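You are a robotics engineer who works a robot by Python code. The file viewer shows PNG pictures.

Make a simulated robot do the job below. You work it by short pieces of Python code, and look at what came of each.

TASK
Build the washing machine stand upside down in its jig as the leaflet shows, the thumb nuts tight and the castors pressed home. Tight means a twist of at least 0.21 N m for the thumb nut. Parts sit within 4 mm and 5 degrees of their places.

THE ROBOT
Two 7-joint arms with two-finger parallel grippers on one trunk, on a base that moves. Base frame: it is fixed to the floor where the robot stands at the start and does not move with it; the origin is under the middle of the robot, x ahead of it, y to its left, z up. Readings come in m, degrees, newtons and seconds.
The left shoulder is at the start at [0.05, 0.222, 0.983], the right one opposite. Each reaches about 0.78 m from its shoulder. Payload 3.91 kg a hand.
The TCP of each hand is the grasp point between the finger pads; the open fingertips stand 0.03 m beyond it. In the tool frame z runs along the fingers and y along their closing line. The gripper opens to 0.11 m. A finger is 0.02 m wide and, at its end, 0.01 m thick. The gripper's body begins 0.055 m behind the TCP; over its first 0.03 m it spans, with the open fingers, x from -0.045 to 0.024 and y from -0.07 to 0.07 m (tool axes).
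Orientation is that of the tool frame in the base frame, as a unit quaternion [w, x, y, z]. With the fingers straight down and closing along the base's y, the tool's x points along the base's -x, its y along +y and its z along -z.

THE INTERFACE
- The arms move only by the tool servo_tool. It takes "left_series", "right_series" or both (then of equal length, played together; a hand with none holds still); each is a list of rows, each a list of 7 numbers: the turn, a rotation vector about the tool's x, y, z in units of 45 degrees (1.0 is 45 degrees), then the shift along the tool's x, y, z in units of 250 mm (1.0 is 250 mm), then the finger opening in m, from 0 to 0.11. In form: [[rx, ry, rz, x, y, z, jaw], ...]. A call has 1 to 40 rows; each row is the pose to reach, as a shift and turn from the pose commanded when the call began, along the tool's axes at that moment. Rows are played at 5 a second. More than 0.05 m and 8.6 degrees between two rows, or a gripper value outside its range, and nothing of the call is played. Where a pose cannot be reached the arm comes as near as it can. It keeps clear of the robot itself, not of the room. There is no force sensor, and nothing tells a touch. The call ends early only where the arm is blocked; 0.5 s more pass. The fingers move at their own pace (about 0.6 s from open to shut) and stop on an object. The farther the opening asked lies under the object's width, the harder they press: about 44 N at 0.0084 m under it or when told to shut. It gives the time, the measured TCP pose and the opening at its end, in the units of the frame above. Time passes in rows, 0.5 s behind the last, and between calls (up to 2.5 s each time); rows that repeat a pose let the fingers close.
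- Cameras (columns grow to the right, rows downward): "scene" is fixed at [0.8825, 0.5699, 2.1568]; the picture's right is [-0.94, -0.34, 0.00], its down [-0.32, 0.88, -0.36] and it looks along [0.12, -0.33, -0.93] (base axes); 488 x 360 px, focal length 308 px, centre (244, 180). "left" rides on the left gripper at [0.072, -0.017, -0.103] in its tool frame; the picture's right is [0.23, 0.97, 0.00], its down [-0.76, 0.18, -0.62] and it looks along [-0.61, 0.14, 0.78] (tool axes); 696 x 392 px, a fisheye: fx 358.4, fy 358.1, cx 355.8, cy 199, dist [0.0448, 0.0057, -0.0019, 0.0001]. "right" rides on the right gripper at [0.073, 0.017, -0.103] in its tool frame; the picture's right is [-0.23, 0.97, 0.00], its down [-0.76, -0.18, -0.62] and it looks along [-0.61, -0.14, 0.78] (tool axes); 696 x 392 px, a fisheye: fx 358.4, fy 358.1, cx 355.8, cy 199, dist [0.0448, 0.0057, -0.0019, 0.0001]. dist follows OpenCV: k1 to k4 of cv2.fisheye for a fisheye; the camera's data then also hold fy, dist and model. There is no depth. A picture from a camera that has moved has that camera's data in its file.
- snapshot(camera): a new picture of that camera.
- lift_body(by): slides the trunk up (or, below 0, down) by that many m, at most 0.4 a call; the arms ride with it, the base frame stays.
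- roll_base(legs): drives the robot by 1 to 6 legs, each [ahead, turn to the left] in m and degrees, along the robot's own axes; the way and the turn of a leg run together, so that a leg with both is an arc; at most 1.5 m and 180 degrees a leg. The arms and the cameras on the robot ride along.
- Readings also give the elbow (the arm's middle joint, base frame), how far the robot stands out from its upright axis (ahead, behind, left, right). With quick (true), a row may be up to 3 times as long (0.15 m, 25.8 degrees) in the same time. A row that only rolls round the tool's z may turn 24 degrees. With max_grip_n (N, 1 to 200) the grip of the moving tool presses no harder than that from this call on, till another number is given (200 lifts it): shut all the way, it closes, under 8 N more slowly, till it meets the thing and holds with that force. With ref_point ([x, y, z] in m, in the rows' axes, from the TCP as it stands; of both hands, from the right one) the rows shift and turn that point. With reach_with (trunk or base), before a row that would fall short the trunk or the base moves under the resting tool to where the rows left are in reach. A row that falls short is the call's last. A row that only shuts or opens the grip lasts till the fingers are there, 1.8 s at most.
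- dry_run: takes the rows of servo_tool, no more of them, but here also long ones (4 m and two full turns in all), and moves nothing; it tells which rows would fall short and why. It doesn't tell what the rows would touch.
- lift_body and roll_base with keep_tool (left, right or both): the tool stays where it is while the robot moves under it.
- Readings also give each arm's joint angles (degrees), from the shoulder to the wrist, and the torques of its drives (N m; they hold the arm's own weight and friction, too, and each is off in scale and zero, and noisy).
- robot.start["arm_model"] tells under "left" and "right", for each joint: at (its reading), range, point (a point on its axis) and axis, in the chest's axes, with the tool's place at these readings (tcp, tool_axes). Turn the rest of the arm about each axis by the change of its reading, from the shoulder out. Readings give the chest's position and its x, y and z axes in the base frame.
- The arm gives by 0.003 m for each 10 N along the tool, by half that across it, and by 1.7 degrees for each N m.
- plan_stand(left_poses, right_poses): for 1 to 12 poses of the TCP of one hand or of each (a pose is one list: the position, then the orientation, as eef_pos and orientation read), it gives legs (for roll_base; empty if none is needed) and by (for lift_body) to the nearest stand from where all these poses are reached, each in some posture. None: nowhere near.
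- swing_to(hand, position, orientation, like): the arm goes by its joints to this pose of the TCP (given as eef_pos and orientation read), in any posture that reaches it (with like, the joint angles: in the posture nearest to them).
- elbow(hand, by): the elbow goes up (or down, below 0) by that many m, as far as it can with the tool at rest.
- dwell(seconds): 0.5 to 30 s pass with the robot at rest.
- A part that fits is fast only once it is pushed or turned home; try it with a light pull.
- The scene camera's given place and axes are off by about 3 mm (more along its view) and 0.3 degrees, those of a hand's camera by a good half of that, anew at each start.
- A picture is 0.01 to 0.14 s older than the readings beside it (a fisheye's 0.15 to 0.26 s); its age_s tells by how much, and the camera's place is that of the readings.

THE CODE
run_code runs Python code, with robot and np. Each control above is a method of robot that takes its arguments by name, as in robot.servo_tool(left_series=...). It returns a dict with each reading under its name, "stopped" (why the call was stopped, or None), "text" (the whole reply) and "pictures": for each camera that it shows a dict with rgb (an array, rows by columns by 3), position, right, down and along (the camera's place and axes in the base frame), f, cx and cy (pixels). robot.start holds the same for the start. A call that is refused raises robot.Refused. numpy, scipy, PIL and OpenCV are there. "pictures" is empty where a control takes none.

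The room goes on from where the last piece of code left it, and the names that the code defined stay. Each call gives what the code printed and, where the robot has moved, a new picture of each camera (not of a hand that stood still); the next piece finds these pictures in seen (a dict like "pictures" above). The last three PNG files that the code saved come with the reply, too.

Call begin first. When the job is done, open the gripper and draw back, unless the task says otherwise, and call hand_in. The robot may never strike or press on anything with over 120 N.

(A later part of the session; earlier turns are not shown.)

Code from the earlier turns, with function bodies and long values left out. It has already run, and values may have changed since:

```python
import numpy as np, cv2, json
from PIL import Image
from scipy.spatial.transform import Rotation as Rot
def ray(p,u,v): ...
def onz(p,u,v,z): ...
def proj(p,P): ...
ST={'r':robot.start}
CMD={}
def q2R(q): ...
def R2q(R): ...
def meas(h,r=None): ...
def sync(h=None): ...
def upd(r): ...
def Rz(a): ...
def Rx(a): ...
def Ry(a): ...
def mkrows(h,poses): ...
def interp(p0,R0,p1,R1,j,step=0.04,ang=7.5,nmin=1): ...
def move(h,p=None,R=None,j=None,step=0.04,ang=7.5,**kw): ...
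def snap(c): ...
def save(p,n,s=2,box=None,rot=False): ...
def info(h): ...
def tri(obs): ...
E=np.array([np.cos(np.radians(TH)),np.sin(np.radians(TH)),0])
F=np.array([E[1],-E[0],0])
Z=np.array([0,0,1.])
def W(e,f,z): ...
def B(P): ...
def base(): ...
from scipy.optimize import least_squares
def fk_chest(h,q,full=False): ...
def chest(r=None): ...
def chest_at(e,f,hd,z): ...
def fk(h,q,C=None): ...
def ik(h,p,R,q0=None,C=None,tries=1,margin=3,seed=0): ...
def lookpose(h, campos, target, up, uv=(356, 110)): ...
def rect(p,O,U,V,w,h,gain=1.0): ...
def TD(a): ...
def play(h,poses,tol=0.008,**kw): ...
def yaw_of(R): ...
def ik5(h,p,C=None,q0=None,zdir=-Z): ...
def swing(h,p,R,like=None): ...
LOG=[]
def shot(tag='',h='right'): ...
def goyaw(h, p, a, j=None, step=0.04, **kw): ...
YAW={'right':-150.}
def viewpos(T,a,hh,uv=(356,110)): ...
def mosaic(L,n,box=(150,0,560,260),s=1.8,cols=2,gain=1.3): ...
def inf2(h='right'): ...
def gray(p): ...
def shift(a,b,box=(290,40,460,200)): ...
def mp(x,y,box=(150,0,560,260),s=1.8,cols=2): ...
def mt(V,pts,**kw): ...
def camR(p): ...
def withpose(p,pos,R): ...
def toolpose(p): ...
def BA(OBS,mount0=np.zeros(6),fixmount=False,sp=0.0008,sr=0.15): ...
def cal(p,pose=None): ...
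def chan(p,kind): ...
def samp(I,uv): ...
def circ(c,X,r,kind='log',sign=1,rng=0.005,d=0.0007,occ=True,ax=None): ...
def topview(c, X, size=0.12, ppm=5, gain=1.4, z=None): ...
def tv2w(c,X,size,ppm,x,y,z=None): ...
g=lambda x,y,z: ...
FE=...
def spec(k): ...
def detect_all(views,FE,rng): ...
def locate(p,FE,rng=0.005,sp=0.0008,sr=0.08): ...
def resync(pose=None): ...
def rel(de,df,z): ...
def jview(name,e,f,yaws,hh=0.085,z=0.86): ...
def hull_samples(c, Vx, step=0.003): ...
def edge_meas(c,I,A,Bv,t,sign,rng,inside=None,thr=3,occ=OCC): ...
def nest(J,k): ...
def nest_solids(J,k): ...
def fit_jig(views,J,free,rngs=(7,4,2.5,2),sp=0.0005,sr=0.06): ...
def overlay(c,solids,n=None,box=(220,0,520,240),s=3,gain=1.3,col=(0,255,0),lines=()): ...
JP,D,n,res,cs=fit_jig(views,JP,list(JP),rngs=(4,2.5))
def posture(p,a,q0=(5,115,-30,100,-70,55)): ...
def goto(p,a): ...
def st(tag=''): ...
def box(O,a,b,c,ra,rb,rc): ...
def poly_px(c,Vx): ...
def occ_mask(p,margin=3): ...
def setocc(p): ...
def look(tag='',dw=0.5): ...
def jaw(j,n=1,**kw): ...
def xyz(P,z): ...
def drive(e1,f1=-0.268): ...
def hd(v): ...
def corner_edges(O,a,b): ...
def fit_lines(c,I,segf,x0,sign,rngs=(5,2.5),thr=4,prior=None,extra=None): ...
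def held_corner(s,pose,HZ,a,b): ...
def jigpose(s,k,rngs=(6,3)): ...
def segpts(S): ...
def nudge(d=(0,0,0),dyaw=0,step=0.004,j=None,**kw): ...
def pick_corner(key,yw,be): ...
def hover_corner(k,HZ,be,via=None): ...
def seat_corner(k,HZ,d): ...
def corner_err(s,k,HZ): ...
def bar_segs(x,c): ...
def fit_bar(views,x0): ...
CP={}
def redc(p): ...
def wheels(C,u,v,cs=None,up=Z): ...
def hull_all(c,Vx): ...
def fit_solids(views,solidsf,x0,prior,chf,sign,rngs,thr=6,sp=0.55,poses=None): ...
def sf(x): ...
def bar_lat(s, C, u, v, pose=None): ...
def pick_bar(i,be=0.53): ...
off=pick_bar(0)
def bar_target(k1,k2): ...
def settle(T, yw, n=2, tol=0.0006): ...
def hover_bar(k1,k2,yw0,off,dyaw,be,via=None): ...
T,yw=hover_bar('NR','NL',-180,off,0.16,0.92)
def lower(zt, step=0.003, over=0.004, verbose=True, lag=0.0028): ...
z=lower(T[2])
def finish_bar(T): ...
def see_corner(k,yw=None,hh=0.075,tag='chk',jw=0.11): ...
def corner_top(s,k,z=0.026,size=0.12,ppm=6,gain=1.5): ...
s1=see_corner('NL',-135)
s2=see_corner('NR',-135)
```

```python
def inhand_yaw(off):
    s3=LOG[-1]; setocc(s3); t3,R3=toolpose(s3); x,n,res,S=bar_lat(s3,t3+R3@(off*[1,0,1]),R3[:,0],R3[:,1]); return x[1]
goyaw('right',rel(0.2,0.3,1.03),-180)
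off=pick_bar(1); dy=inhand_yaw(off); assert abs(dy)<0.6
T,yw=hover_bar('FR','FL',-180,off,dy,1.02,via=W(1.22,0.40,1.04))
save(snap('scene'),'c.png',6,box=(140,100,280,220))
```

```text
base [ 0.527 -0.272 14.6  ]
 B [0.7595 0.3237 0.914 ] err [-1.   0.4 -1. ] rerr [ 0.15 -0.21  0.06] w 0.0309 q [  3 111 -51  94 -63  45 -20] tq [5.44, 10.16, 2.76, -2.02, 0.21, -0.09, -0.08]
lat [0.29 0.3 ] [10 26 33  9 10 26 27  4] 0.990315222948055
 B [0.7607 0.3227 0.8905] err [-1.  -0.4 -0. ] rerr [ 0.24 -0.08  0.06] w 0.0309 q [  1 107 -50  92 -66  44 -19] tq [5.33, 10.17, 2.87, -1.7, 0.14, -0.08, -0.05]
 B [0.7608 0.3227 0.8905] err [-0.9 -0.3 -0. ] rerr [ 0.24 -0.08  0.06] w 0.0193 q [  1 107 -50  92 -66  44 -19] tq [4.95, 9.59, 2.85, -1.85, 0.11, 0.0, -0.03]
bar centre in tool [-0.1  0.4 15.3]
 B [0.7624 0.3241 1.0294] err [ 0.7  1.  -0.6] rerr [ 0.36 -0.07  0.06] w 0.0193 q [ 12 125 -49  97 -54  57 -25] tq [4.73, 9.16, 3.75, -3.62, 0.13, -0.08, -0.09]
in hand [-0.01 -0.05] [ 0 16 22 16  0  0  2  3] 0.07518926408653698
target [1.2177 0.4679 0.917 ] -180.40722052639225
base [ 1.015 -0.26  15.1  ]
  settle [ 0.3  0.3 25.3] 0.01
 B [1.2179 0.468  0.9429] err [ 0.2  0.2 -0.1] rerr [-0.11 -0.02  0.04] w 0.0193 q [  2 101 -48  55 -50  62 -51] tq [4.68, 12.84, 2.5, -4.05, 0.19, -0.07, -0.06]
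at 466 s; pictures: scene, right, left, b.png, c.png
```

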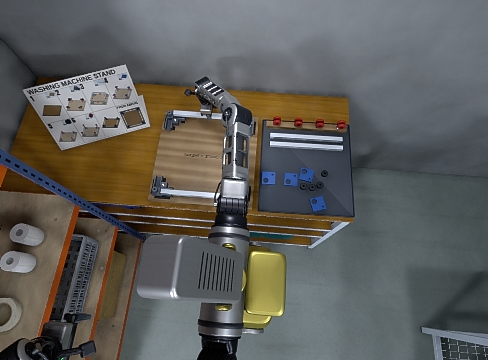

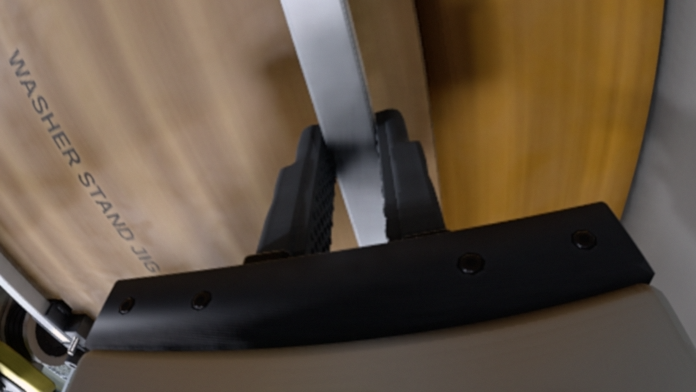

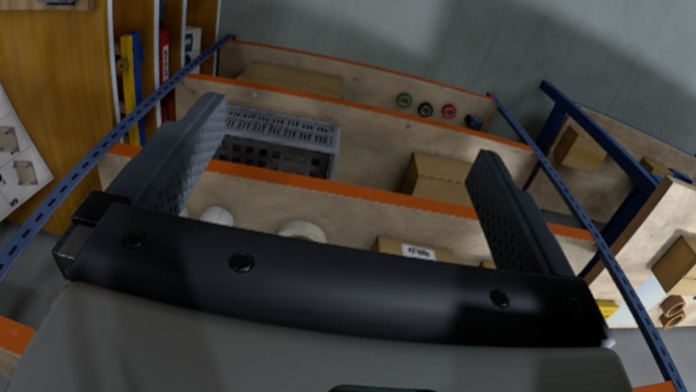

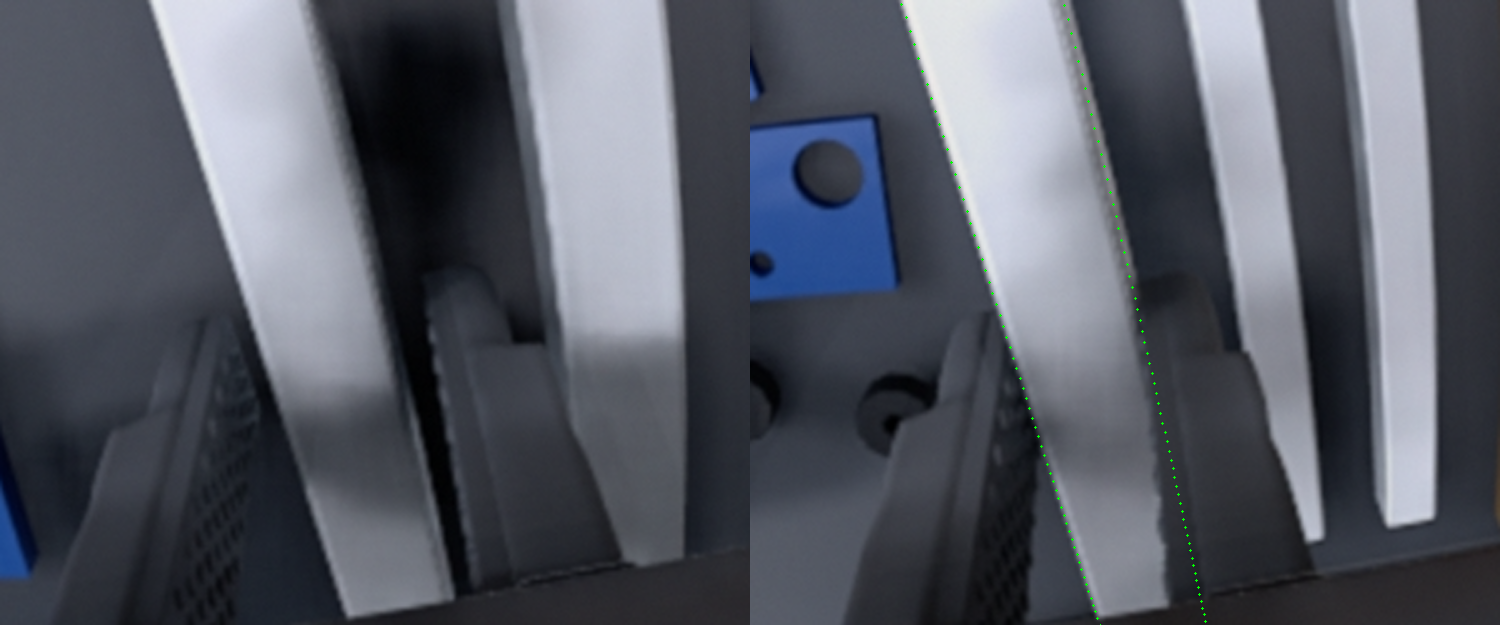

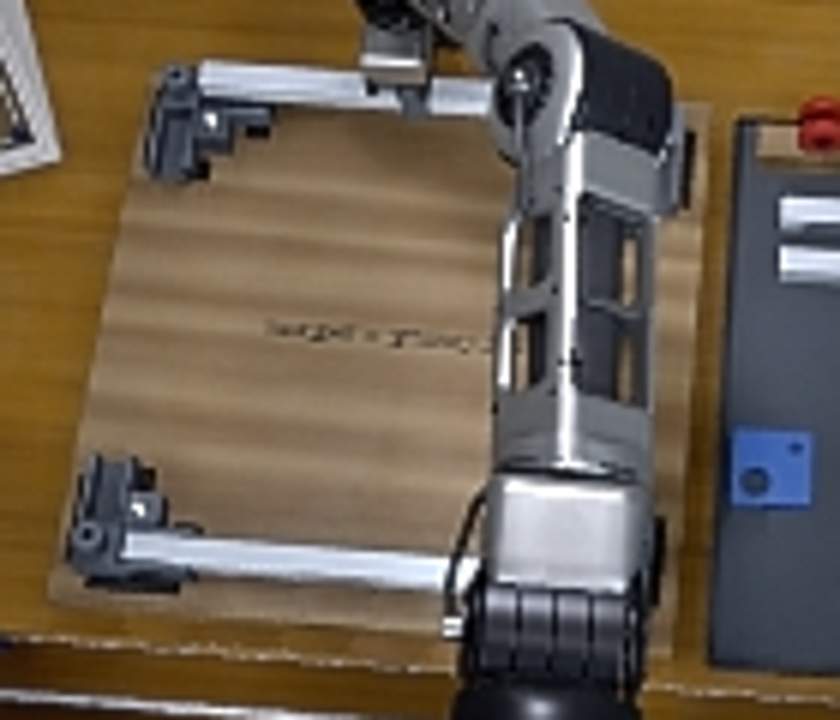

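```python
z=lower(T[2]); print('stop at',z,'expected',T[2])
assert abs(z-T[2])<0.0025
finish_bar(T)
goyaw('right',rel(0.2,0.3,1.03),-180)
off=pick_bar(2); dy=inhand_yaw(off); assert abs(dy)<0.6
goyaw('right',rel(0.2,0.3,1.04),-180,step=0.025)
T,yw=hover_bar('NL','FL',-270,off,dy,1.15)
save(snap('scene'),'c.png',6,box=(140,100,280,220))
```

```text
B [1.2191 0.4682 0.9394] err [ 1.4  0.3 -0.6] rerr [-0.11 -0.02  0.04] w 0.0193 q [  2 101 -48  54 -50  62 -51] tq [4.13, 12.75, 2.95, -4.04, 0.1, -0.17, -0.03]
 B [1.2188 0.4686 0.9372] err [1.2 0.7 0.2] rerr [-0.11 -0.02  0.04] w 0.0193 q [  1 100 -47  54 -51  62 -51] tq [5.01, 12.49, 2.39, -4.42, 0.23, -0.02, -0.09]
 B [1.2192 0.4687 0.9347] err [1.5 0.9 0.7] rerr [0.   0.   0.04] w 0.0193 q [  1 100 -47  54 -51  62 -51] tq [4.18, 12.79, 2.75, -4.15, 0.06, -0.09, -0.03]
 B [1.2178 0.4677 0.9315] err [ 0.1 -0.2  0.5] rerr [-0.11 -0.02  0.04] w 0.0193 q [  1 100 -48  54 -51  62 -51] tq [4.57, 12.66, 2.77, -4.03, 0.07, -0.11, -0.01]
 B [1.2182 0.468  0.9285] err [0.5 0.1 0.5] rerr [0.   0.   0.04] w 0.0193 q [  1  99 -48  54 -51  61 -51] tq [4.2, 12.31, 2.88, -4.12, 0.13, -0.17, -0.01]
 B [1.2184 0.4685 0.9258] err [0.7 0.6 0.8] rerr [-0.11 -0.02  0.04] w 0.0193 q [  1  99 -47  53 -51  61 -51] tq [4.15, 12.46, 2.78, -4.02, 0.12, -0.2, 0.01]
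 B [1.2178 0.4678 0.9236] err [ 0.1 -0.1  1.6] rerr [ 0.02 -0.11  0.04] w 0.0193 q [  1  98 -47  53 -52  61 -51] tq [4.09, 12.98, 2.49, -4.22, 0.17, -0.2, -0.04]
 B [1.2182 0.4676 0.9198] err [ 0.5 -0.3  0.8] rerr [-0.11 -0.02 -0.08] w 0.0193 q [  1  98 -46  53 -52  61 -51] tq [4.38, 13.28, 2.42, -3.77, 0.25, -0.14, -0.07]
 B [1.2177 0.4678 0.9169] err [ 0.  -0.1  0.9] rerr [-0.11 -0.02  0.04] w 0.0193 q [  1  98 -47  53 -52  61 -51] tq [4.23, 12.56, 2.94, -4.22, 0.14, -0.1, -0.06]
 B [1.2186 0.4676 0.9168] err [ 0.9 -0.3  3.8] rerr [-0.11 -0.02 -0.08] w 0.0193 q [  1  97 -46  52 -53  61 -51] tq [3.46, 10.9, 2.12, -2.73, 0.17, -0.3, 0.01]
stop at 0.9168 expected 0.9170181240450824
axial 0.5633024640619158 z 0.5408561109588872
 B [1.2174 0.4668 0.916 ] err [-0.3 -1.   0.5] rerr [-0.11 -0.02 -0.08] w 0.0363 q [  1  98 -47  53 -52  61 -51] tq [4.41, 12.13, 2.36, -3.23, 0.27, -0.15, -0.1]
base [ 0.529 -0.273 15.3  ]
 B [0.7619 0.3661 0.9155] err [ 1.3 -2.2  0.5] rerr [ 0.13 -0.1   0.14] w 0.0314 q [  1 109 -52  83 -55  47 -32] tq [5.21, 10.94, 2.44, -2.6, 0.16, -0.09, 0.0]
lat [-0.47  0.16] [ 9 26 33 10  9 26 32  5] 0.5570950253523516
 B [0.7585 0.3694 0.8887] err [-1.2 -0.8 -0.6] rerr [ 0.13 -0.1   0.14] w 0.0314 q [  0 105 -51  80 -57  46 -32] tq [5.49, 10.99, 2.66, -2.1, 0.15, -0.08, -0.03]
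 B [0.7586 0.3693 0.8889] err [-1.1 -0.9 -0.4] rerr [ 0.13 -0.1   0.14] w 0.0193 q [  0 105 -51  80 -57  46 -32] tq [4.51, 10.42, 2.64, -3.0, 0.04, -0.09, -0.05]
bar centre in tool [ 1.8 -1.4 13.6]
 B [0.7607 0.3692 1.0291] err [ 1.  -1.  -0.9] rerr [ 0.13 -0.1   0.14] w 0.0193 q [  9 123 -52  86 -47  58 -36] tq [4.29, 10.08, 3.29, -4.28, 0.15, -0.08, -0.07]
in hand [ 0.25 -0.31] [ 0 16 24 14  0  0 23  8] 0.5426510629213659
target [1.4091 0.2778 0.9153] -270.18221573590586
base [ 1.177 -0.266 15.8  ]
  settle [-1.3  0.4 26.3] 0.15
  settle [-0.9 -0.4 26.2] 0.18
  settle [ 1.   0.5 25.8] -0.32
 B [1.4101 0.2788 0.9407] err [-0.8  0.9 -0.6] rerr [ 0.07  0.09 -0.02] w 0.0193 q [  6 119 -53 108 -66  42  81] tq [4.82, 9.23, 2.74, -2.03, 0.11, -0.08, -0.06]
at 507 s; pictures: scene, right, left, b.png, c.png
```

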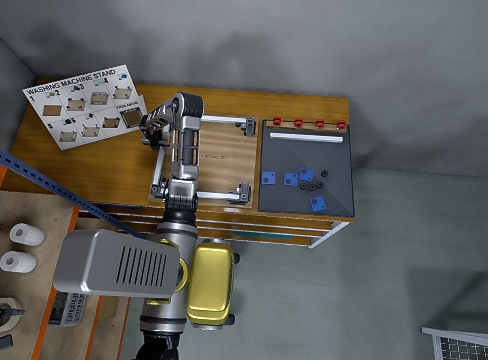

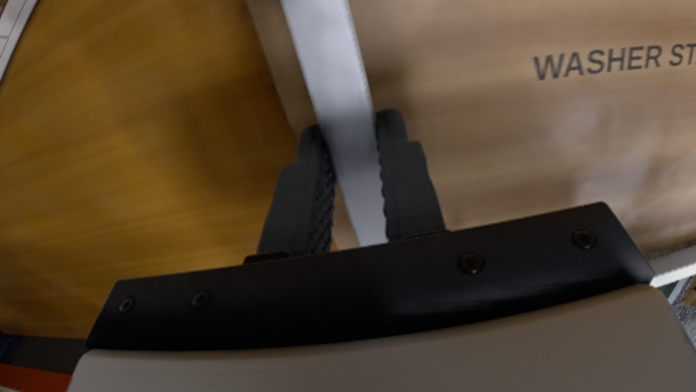

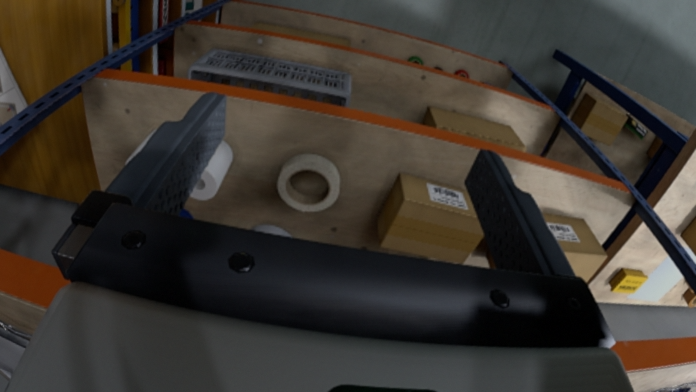

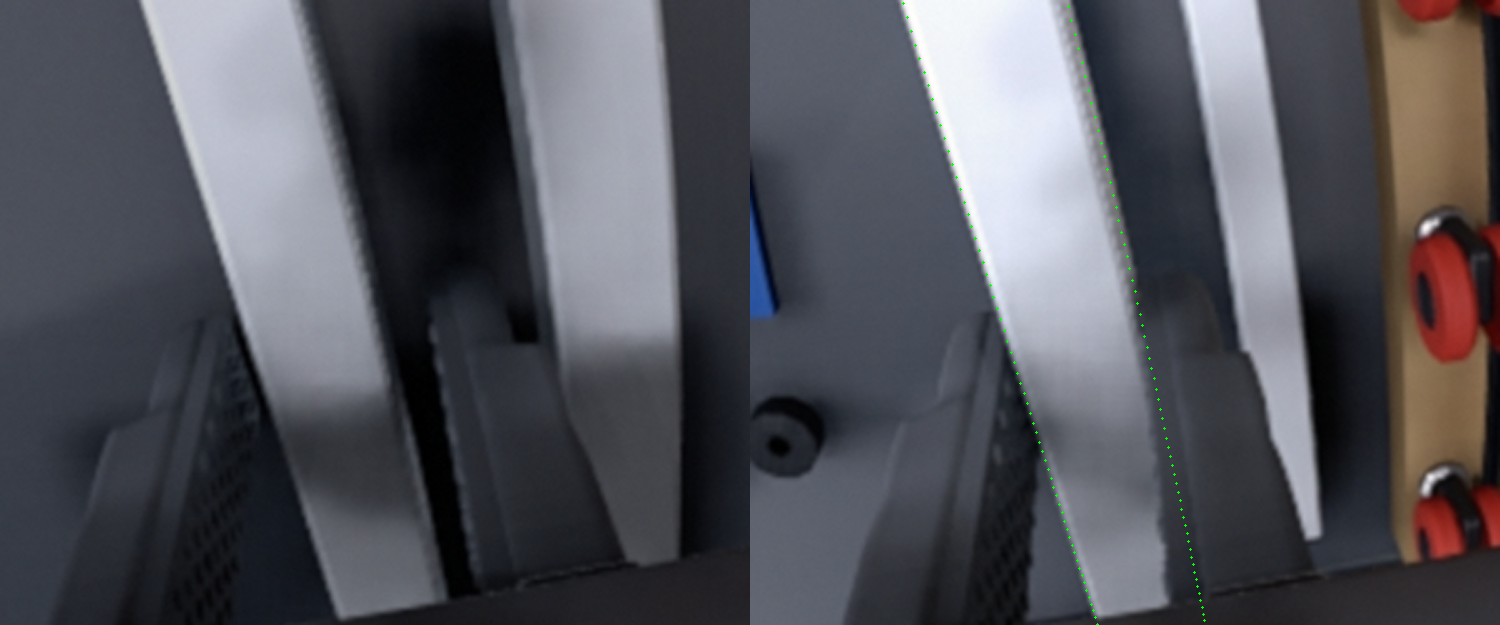

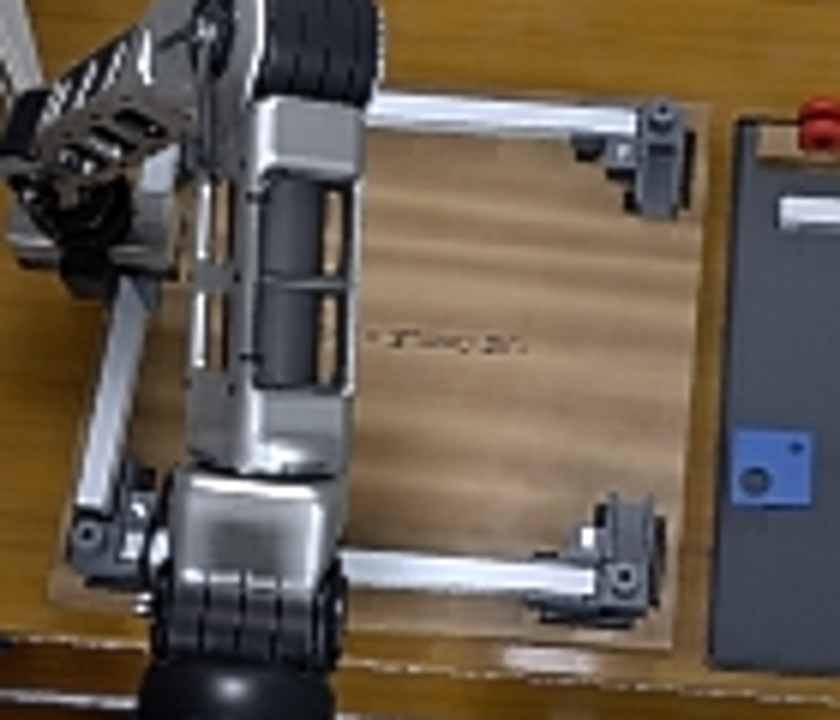

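```python
nudge(-E*0.0005)
z=lower(T[2]); print('stop at',z,'expected',T[2])
assert abs(z-T[2])<0.0025
finish_bar(T)
goyaw('right',rel(0.2,0.3,1.03),-180)
off=pick_bar(3); dy=inhand_yaw(off); print(dy); assert abs(dy)<0.6
goyaw('right',rel(0.2,0.3,1.04),-180,step=0.025)
T,yw=hover_bar('NR','FR',-270,off,0.05,0.78)
save(snap('scene'),'c.png',6,box=(140,100,280,220))
```

```text
B [1.41   0.2786 0.9377] err [-0.4  0.7 -0.6] rerr [ 0.07  0.09 -0.02] w 0.0193 q [  6 119 -53 107 -66  41  81] tq [4.67, 9.23, 3.24, -2.28, 0.01, -0.13, 0.02]
 B [1.4099 0.2777 0.9352] err [-0.5 -0.2 -0.1] rerr [ 0.07  0.09 -0.02] w 0.0193 q [  6 118 -53 107 -67  41  81] tq [5.17, 9.19, 3.07, -2.46, 0.31, 0.02, -0.1]
 B [1.4102 0.2779 0.9308] err [-0.2 -0.  -1.5] rerr [ 0.09 -0.07 -0.02] w 0.0193 q [  5 118 -53 107 -67  41  82] tq [5.51, 9.08, 2.86, -2.36, 0.17, -0.02, -0.04]
 B [1.4092 0.2782 0.9303] err [-1.2  0.3  1. ] rerr [ 0.07  0.09 -0.02] w 0.0193 q [  5 117 -53 107 -67  40  82] tq [4.78, 9.28, 3.14, -1.45, 0.06, -0.21, 0.0]
 B [1.4098 0.2765 0.9272] err [-0.6 -1.4  0.9] rerr [ 0.07  0.09 -0.02] w 0.0193 q [  4 117 -53 107 -68  40  82] tq [4.35, 8.87, 3.02, -2.15, 0.02, -0.2, -0.01]
 B [1.4104 0.2778 0.9242] err [-0.  -0.1  0.9] rerr [ 0.07  0.09 -0.02] w 0.0193 q [  4 117 -53 107 -68  40  82] tq [4.84, 9.22, 3.36, -2.18, 0.09, -0.21, 0.0]
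 B [1.4103 0.2775 0.9208] err [-0.1 -0.4  0.5] rerr [ 0.07  0.09 -0.02] w 0.0193 q [  4 116 -53 106 -68  40  82] tq [4.7, 9.15, 3.22, -1.73, 0.07, 0.1, 0.01]
 B [1.4094 0.2778 0.917 ] err [-1.  -0.1 -0.3] rerr [ 0.07  0.09 -0.02] w 0.0193 q [  4 116 -53 106 -69  39  82] tq [4.61, 8.89, 2.89, -1.8, 0.07, -0.12, 0.05]
 B [1.4092 0.2782 0.9154] err [-1.2  0.3  1.1] rerr [ 0.07  0.09 -0.02] w 0.0193 q [  3 115 -53 106 -69  39  83] tq [4.47, 8.7, 2.56, -1.75, 0.05, -0.13, 0.07]
 B [1.4092 0.278  0.9154] err [-1.2  0.1  4.1] rerr [-0.09  0.07 -0.02] w 0.0193 q [  3 115 -53 106 -69  39  83] tq [3.51, 7.1, 2.49, -0.33, 0.25, -0.28, 0.06]
stop at 0.9154 expected 0.9153392595134101
axial 1.236714497280103 z -0.2640053486437921
axial -1.148332514893274
 B [1.411  0.2781 0.9136] err [ 0.6 -0.8 -0.2] rerr [-0.09  0.07 -0.02] w 0.0364 q [  3 115 -52 106 -69  39  83] tq [4.39, 8.57, 2.34, -1.58, 0.19, -0.06, -0.08]
base [ 0.53  -0.266 15.9  ]
 B [0.7623 0.4128 0.9138] err [ 1.5 -0.5 -1.2] rerr [ 0.13 -0.1  -0.1 ] w 0.0315 q [  0 104 -50  69 -52  53 -40] tq [4.49, 11.19, 2.53, -3.28, 0.18, -0.1, -0.01]
lat [-0.51  0.18] [ 8 25 33 12  8 18 32  7] 0.5119372376212101
 B [0.7608 0.4139 0.8918] err [1.8 1.5 1.1] rerr [ 0.13 -0.1  -0.1 ] w 0.0315 q [ -1 101 -49  68 -54  52 -40] tq [4.93, 10.75, 2.74, -2.97, 0.14, -0.08, -0.06]
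 B [0.7608 0.4135 0.8917] err [1.8 1.1 1. ] rerr [ 0.13 -0.1  -0.1 ] w 0.0193 q [ -1 101 -49  68 -54  52 -40] tq [4.67, 11.5, 3.01, -3.83, -0.03, -0.27, -0.08]
bar centre in tool [ 0.5 -0.3 16.1]
 B [0.759  0.4131 1.0294] err [ 0.1  0.7 -0.6] rerr [ 0.13 -0.1  -0.1 ] w 0.0193 q [  6 119 -52  74 -45  63 -43] tq [4.24, 10.7, 2.93, -4.47, 0.17, -0.11, -0.06]
in hand [0.08 0.07] [ 0 17 23 15  0  0 11  2] 0.138944778589872
0.07051329072744605
target [1.0292 0.2759 0.9178] -270.4976121148546
base [ 0.784 -0.268 16.1  ]
  settle [-0.9 -1.4 25.3] 0.28
  settle [-0.4  0.3 26. ] -0.25
  settle [-0.4  0.2 25.9] -0.25
 B [1.0289 0.2758 0.9433] err [-1.3 -1.  -0.5] rerr [ 0.16  0.02 -0.21] w 0.0193 q [  6 118 -52 106 -65  43  80] tq [5.21, 9.46, 3.14, -1.99, 0.14, -0.05, -0.03]
at 548 s; pictures: scene, right, left, b.png, c.png
```

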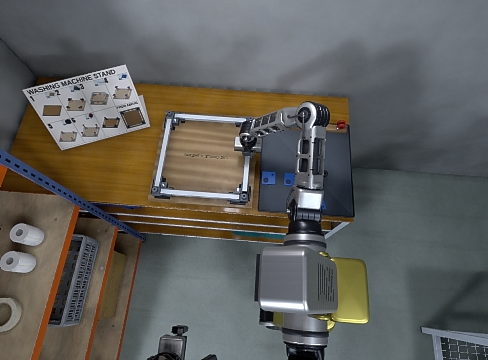

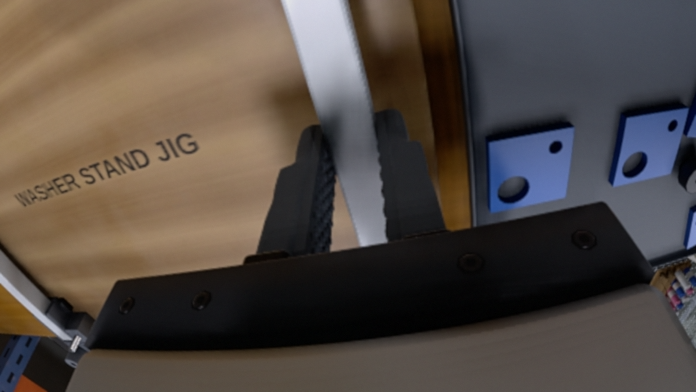

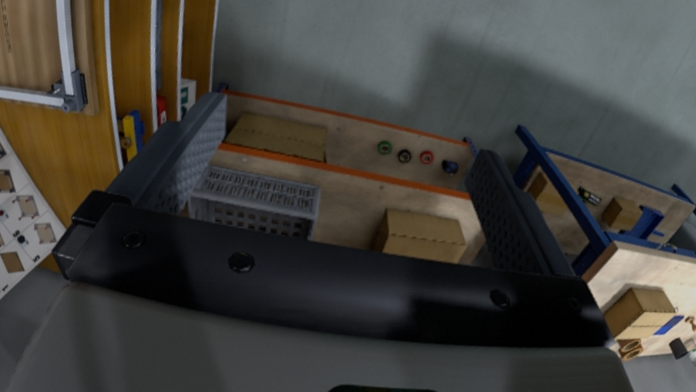

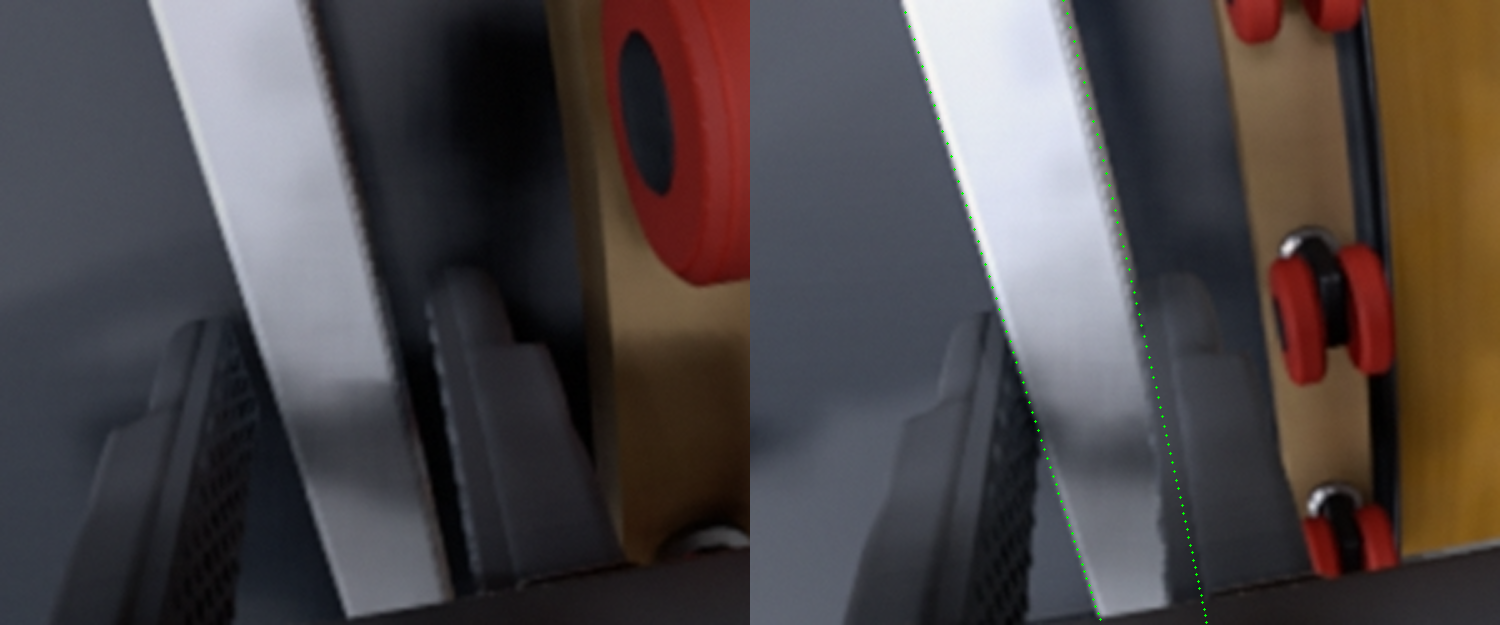

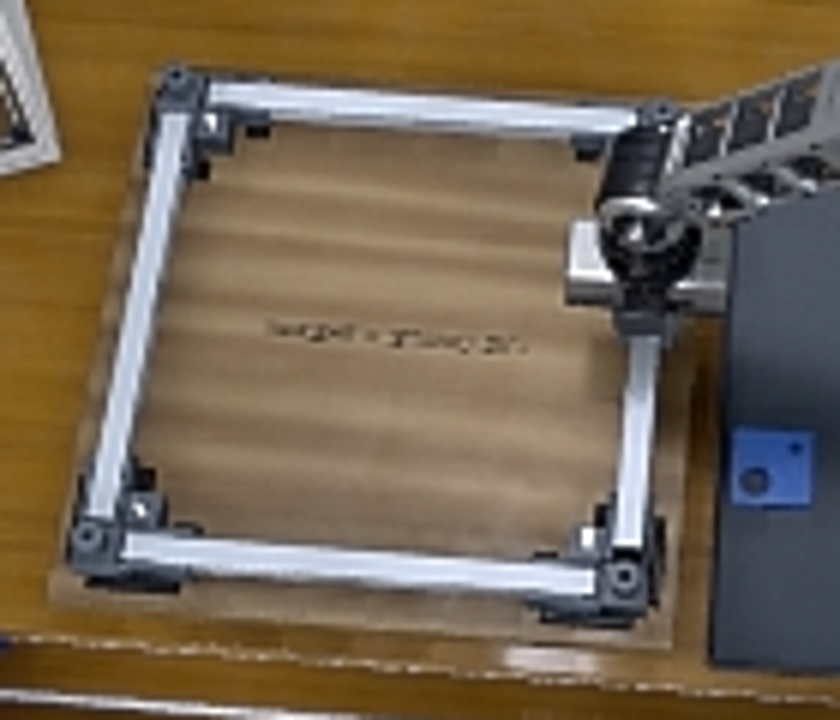

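```python
z=lower(T[2],verbose=False); st(); print('stop at',z,'expected',T[2])
assert abs(z-T[2])<0.0025
finish_bar(T)
CK={}
goyaw('right',rel(0.25,0.2,1.02),-180); CK['NR']=see_corner('NR',-45)
goyaw('right',rel(0.2,0.35,1.02),-180); drive(0.85); goto(W(1.05,0.42,1.03),-315); CK['FR']=see_corner('FR',-315)
goyaw('right',rel(0.17,0.42,1.03),-225); drive(1.2); CK['FL']=see_corner('FL',-225)
goyaw('right',rel(0.2,0.35,1.03),-180); drive(1.12); goto(W(1.42,0.12,1.03),-135); CK['NL']=see_corner('NL',-135)
Image.fromarray(np.vstack([np.hstack([corner_top(CK[k],k,size=0.11) for k in r]) for r in (('FL','FR'),('NL','NR'))])).save('a.png')
```

```text
B [1.0287 0.2757 0.916 ] err [-1.5 -1.1  2.2] rerr [ 0.25 -0.05  0.05] w 0.0193 q [  2 114 -50 104 -68  41  82] tq [3.17, 6.9, 2.18, -2.29, -0.31, -0.56, -0.02]
stop at 0.916 expected 0.9178132608546598
axial -0.9983423062355783 z 0.03412684441628233
 B [1.0305 0.277  0.9179] err [0.2 0.2 1.6] rerr [0.23 0.12 0.05] w 0.0365 q [  2 115 -50 104 -68  41  82] tq [4.38, 9.3, 2.73, -1.1, 0.02, -0.17, 0.03]
base [ 0.852 -0.272 17.6  ]
base [ 1.201 -0.265 14.7  ]
base [ 1.12  -0.264 14.9  ]
at 592 s; pictures: scene, right, left, a.png
```

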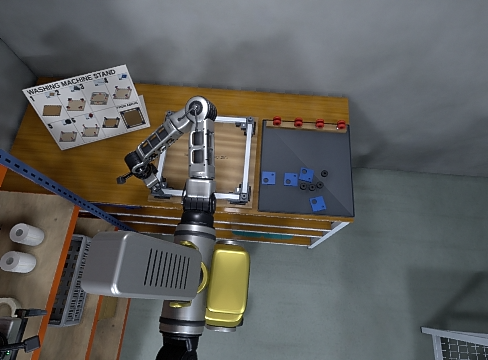

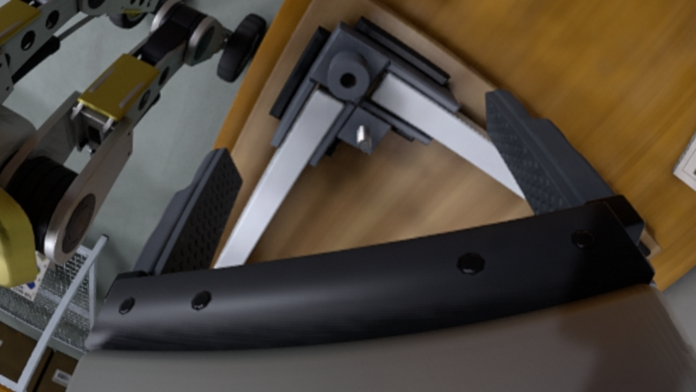

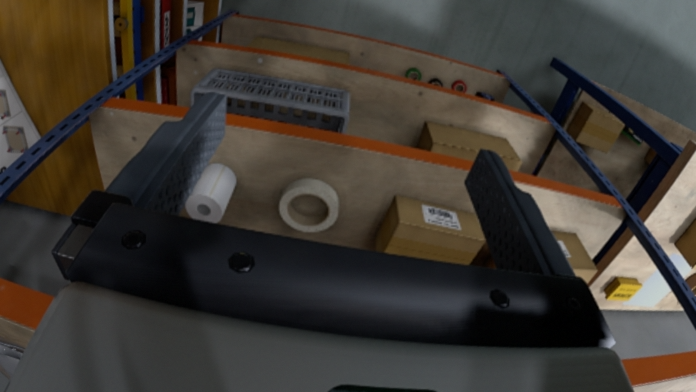

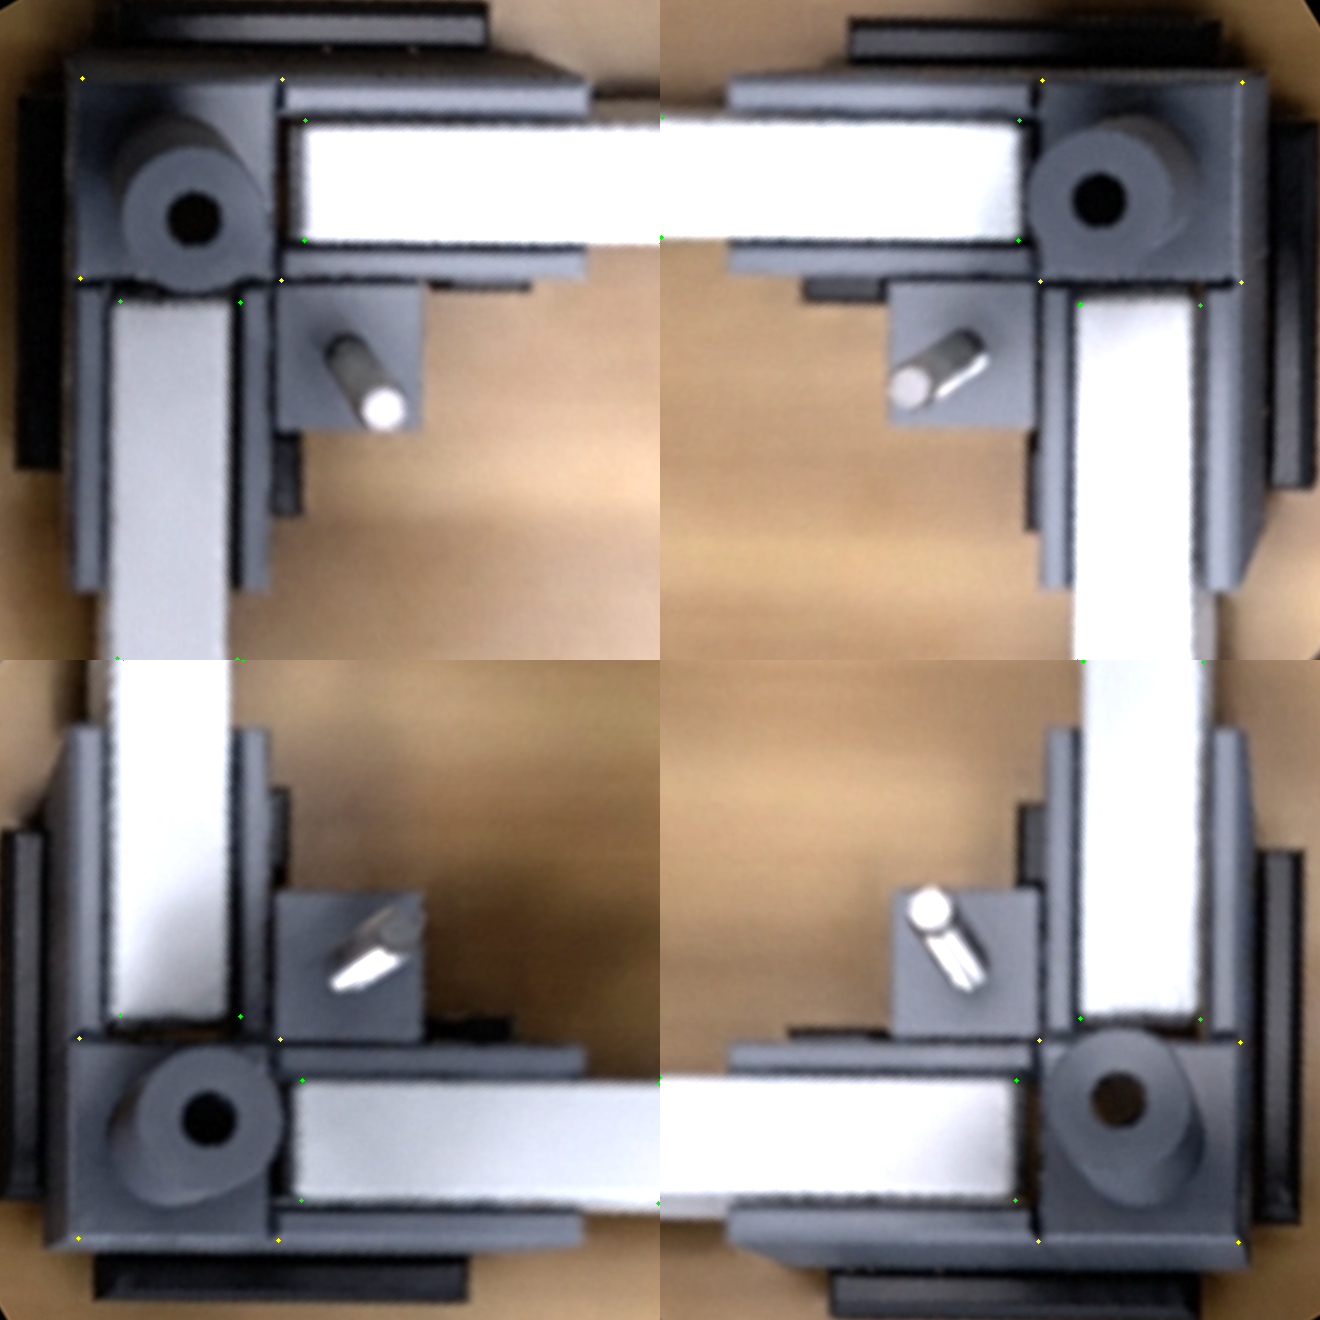

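```python
ZP=0.8632
def plate_holes(s,big,sm,pose=None,rng=0.004):
    c=cal(s,pose); ob=circ(c,big,0.0113,'blue',rng=rng,occ=False); os_=circ(c,sm,0.004,'blue',rng=rng,occ=False)
    return ob[0],os_[0],(round(ob[1],1),round(os_[1],1))
def pick_plate(n,be,jw=0.074):
    big,sm=FE[n+'big'],FE[n+'sm']; C=big+(sm-big)*12.5/29; dg=hd(sm-big); dg=dg-360 if dg>0 else dg; yw=dg-45
    drive(be); jaw(jw); goto(xyz(C,1.0),yw); goyaw('right',xyz(C,0.91),yw,step=0.02); s=look('pickplate'); st()
    b2,s2,sc=plate_holes(s,big,sm); print('holes',(B(b2-big)*1000).round(1),(B(s2-sm)*1000).round(1),sc)
    dd=0.5*(b2-big+s2-sm); assert np.linalg.norm(dd)<0.0025
    nudge(xyz(C+dd,0.892)-toolpose(s)[0],step=0.006)
    z=lower(0.885,step=0.002,over=0.003,lag=0.0018,verbose=False); st('floor')
    nudge(Z*(z+0.001-CMD['right'][0][2]-0.0003)); s1=look(); st()
    jaw(0.0); s2=look(); st(); print('TCP over floor touch',(toolpose(s2)[0][2]-z)*1000)
    assert 0.055<ST['r']['right_width']<0.063
    hz=toolpose(s2)[0][2]-ZP
    nudge(Z*0.02,step=0.007); goyaw('right',xyz(CMD['right'][0],1.03),yw,step=0.025); s3=look(); st()
    I=(np.zeros(3),TD(0)); R=TD(yw)
    big_t=TD(0)@(R.T@(xyz(big-C,-hz))); sm_t=TD(0)@(R.T@(xyz(sm-C,-hz)))
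    b3,s3_,sc=plate_holes(s3,big_t,sm_t,I); bt,st_=TD(0).T@b3,TD(0).T@s3_
    print('in tool',(bt*1000).round(1),(st_*1000).round(1),sc,'dist',np.linalg.norm(bt-st_)*1000,'rel',hd(s3_-b3))
    mosaic([s1,s2,s3],'b.png',box=(220,0,520,250),s=1.9,cols=3,gain=1.2)
    return bt,st_
goyaw('right',rel(0.24,0.24,1.03),-180)
bt,st_=pick_plate('p1',0.65)
```

```text
base [ 0.658 -0.267 15.4  ]
 B [0.9241 0.1979 0.9104] err [-3.7 -0.2  0.4] rerr [0.   0.   0.04] w 0.074 q [  2 109 -41 115 -87  48  16] tq [5.76, 8.22, 3.46, 0.02, 0.15, -0.07, -0.03]
holes [-0.8 -0.3  0. ] [-0.7 -0.1  0. ] (6.9, 5.4)
floor B [0.9297 0.1985 0.8851] err [-1.2  0.6  1.6] rerr [0.   0.   0.04] w 0.0739 q [  0 103 -39 112 -92  49  17] tq [4.79, 7.26, 3.43, 0.44, -0.06, -0.07, -0.02]
 B [0.931  0.1984 0.8849] err [ 0.   0.6 -0.9] rerr [0.   0.   0.04] w 0.074 q [  0 103 -39 112 -92  49  17] tq [6.24, 8.36, 3.42, 0.39, 0.12, -0.1, -0.07]
 B [0.931  0.1985 0.8849] err [ 0.1  0.7 -0.9] rerr [0.   0.   0.04] w 0.0579 q [  0 103 -39 112 -92  49  17] tq [5.8, 8.12, 3.42, 0.25, 0.13, -0.03, -0.08]
TCP over floor touch 0.010713005839657619
 B [0.9321 0.2002 1.0304] err [1.2 2.4 0.4] rerr [0.   0.   0.04] w 0.0579 q [ 14 123 -38 118 -67  59   5] tq [4.59, 6.54, 3.28, -1.92, 0.11, -0.14, -0.04]
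in tool [ 10.2 -12.5  21.9] [-20.4  16.   21.9] (5.8, 5.9) dist 41.74749260258931 rel 42.96160591124957
at 609 s; pictures: scene, right, left, b.png
```

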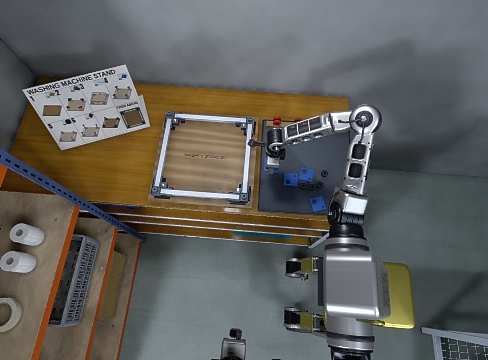

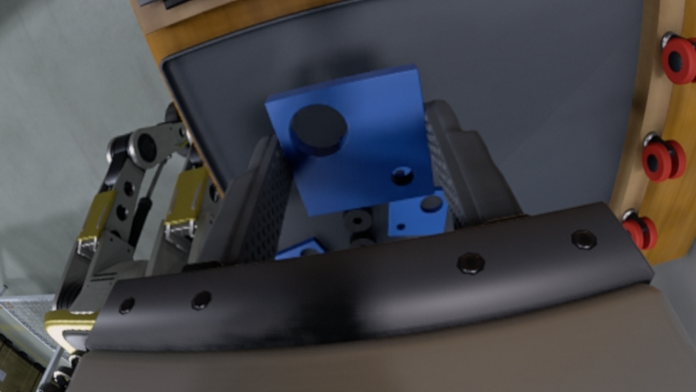

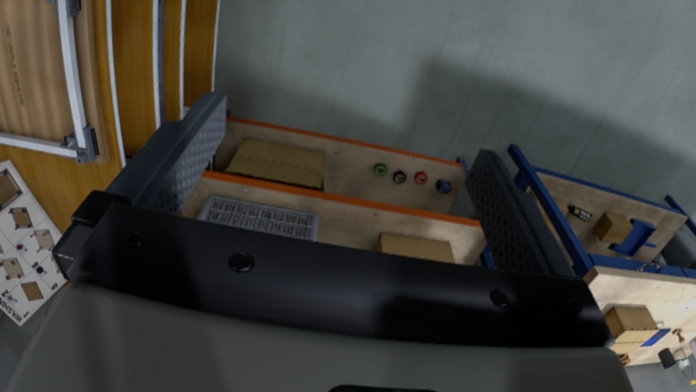

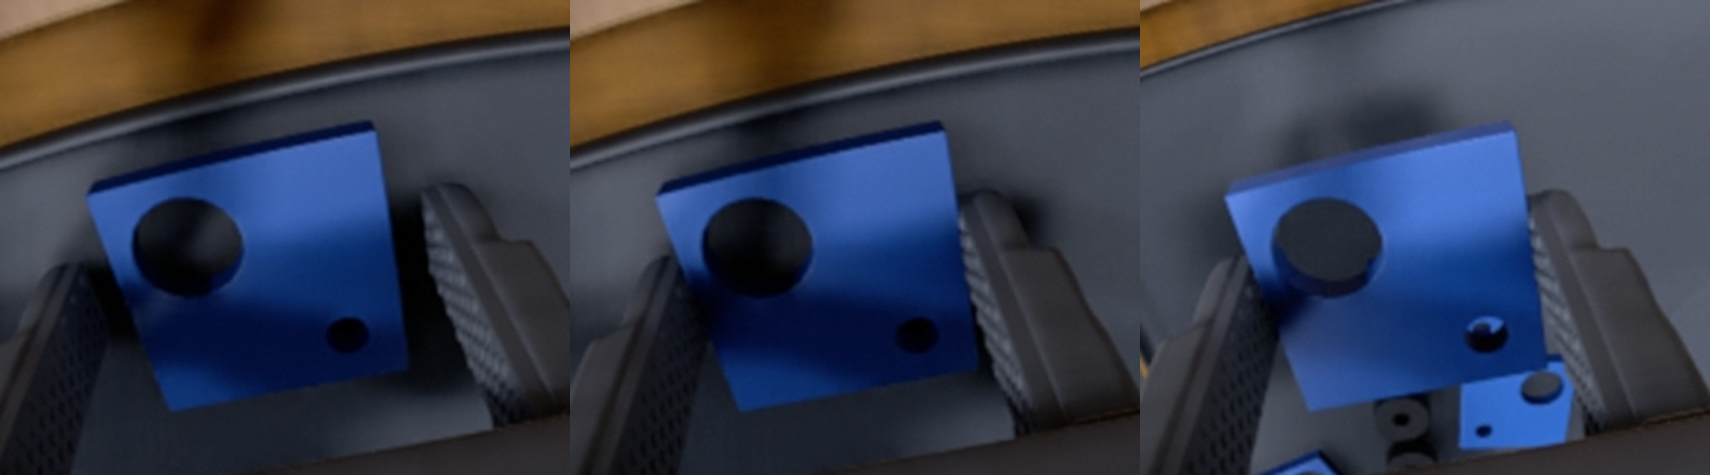

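```python
def fit_pts(c,I,curvef,x0,prior,rngs=(4,2,1.5),thr=2,occ=None):
    # curvef(x) -> points, tangents, inward points, sign (gradient going outward)
    x=np.array(x0,float); x0=x.copy()
    for rng in rngs:
        P_,T_,N_,Sg=curvef(x); M=[]
        for i in range(len(P_)):
            o=edge_meas(c,I,P_[i],P_[i]+T_[i]*0.01,0,Sg[i],rng,N_[i],thr=thr,occ=occ)
            if o: M.append((i,*o[0],*o[1]))
        M=np.array(M); ii=M[:,0].astype(int)
        f=lambda x: np.r_[((proj(c,curvef(x)[0][ii])-M[:,1:3])*M[:,3:5]).sum(1)/0.3,(x-x0)/prior]
        s_=least_squares(f,x,loss='soft_l1'); x=s_.x
    return x,len(M),float(np.median(np.abs(s_.fun[:len(M)]))*0.3)
def ring(C,a,b,r,n,sign):
    th=np.linspace(0,2*np.pi,n,endpoint=False)[:,None]; U=np.cos(th)*a+np.sin(th)*b; Tn=-np.sin(th)*a+np.cos(th)*b
    return C+U*r,Tn,np.tile(C,(n,1)),np.full(n,sign)
def line(A,Bv,ins,n,sign):
    t=np.linspace(.08,.92,n)[:,None]; d=(Bv-A)/np.linalg.norm(Bv-A); return A+(Bv-A)*t,np.tile(d,(n,1)),np.tile(ins,(n,1)),np.full(n,sign)
def cat(L): return tuple(np.concatenate(z) for z in zip(*L))
PD=dict(lo=-17,hi=42,rb=11.4,rs=4.0)
def plate_curve(O,a,b,pd):
    lo,hi=pd['lo']/1000,pd['hi']/1000; Cn=[O+a*x+b*y for x,y in ((lo,lo),(hi,lo),(hi,hi),(lo,hi))]; ins=O+0.0125*(a+b)
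    return cat([ring(O,a,b,pd['rb']/1000,32,1),ring(O+0.029*(a+b),a,b,pd['rs']/1000,14,1)]+[line(Cn[i],Cn[(i+1)%4],ins,12,-1) for i in range(4)])
def logB(p): return np.log(p['rgb'][...,2].astype(np.float32)+10)*50
TX,TY,TZ=np.eye(3); ID=(np.zeros(3),np.eye(3))
def plate_in_tool(s,x0,free=False,tilt=0.01):
    c=cal(s,ID)
    def cf(x):
        R=Rot.from_euler('zxy',[x[3],x[4],x[5]],degrees=True).as_matrix(); pd=dict(zip(PD,x[6:])) if free else PD
        return plate_curve(x[:3]/1000,R@(-TX),R@TY,pd)
    x0=np.r_[x0,0,0,list(PD.values())] if free else np.r_[x0,0,0]
    pr=np.r_[3,3,2,2,tilt,tilt,[1]*4] if free else np.r_[3,3,2,2,tilt,tilt]
    x,n,res=fit_pts(c,logB(s),cf,x0,pr,rngs=(6,3,1.5),occ=occ_mask(s,0))
    return x,n,res,cf(x)[0]
s1,s2,s3=LOG[-3:]
for s in (s1,s2,s3):
    x,n,res,Pp=plate_in_tool(s,[9.5,-12.5,21.9,0],True); print(x.round(2),n,res)
x,n,res,Pp=plate_in_tool(s3,[9.5,-12.5,21.9,0],True,tilt=2); print(x.round(2),n,res)
overlay(cal(s3,ID),[],'a.png',box=(240,40,480,240),s=5,lines=Pp)
```

```text
[ 10.18 -12.44  21.21   0.15  -0.     0.   -16.99  42.09  11.34   4.49] 94 0.188364094546599
[ 10.11 -12.54  21.26   0.28  -0.    -0.   -16.98  41.87  11.31   4.53] 82 0.16700690581915925
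[ 10.4  -12.45  20.56   0.28   0.    -0.   -16.84  41.5   11.39   4.08] 69 0.15414348950384782
[ 10.49 -12.4   20.42   0.46   0.71  -0.55 -16.73  41.17  11.34   4.05] 71 0.20897186708305365
at 609 s; pictures: a.png
```

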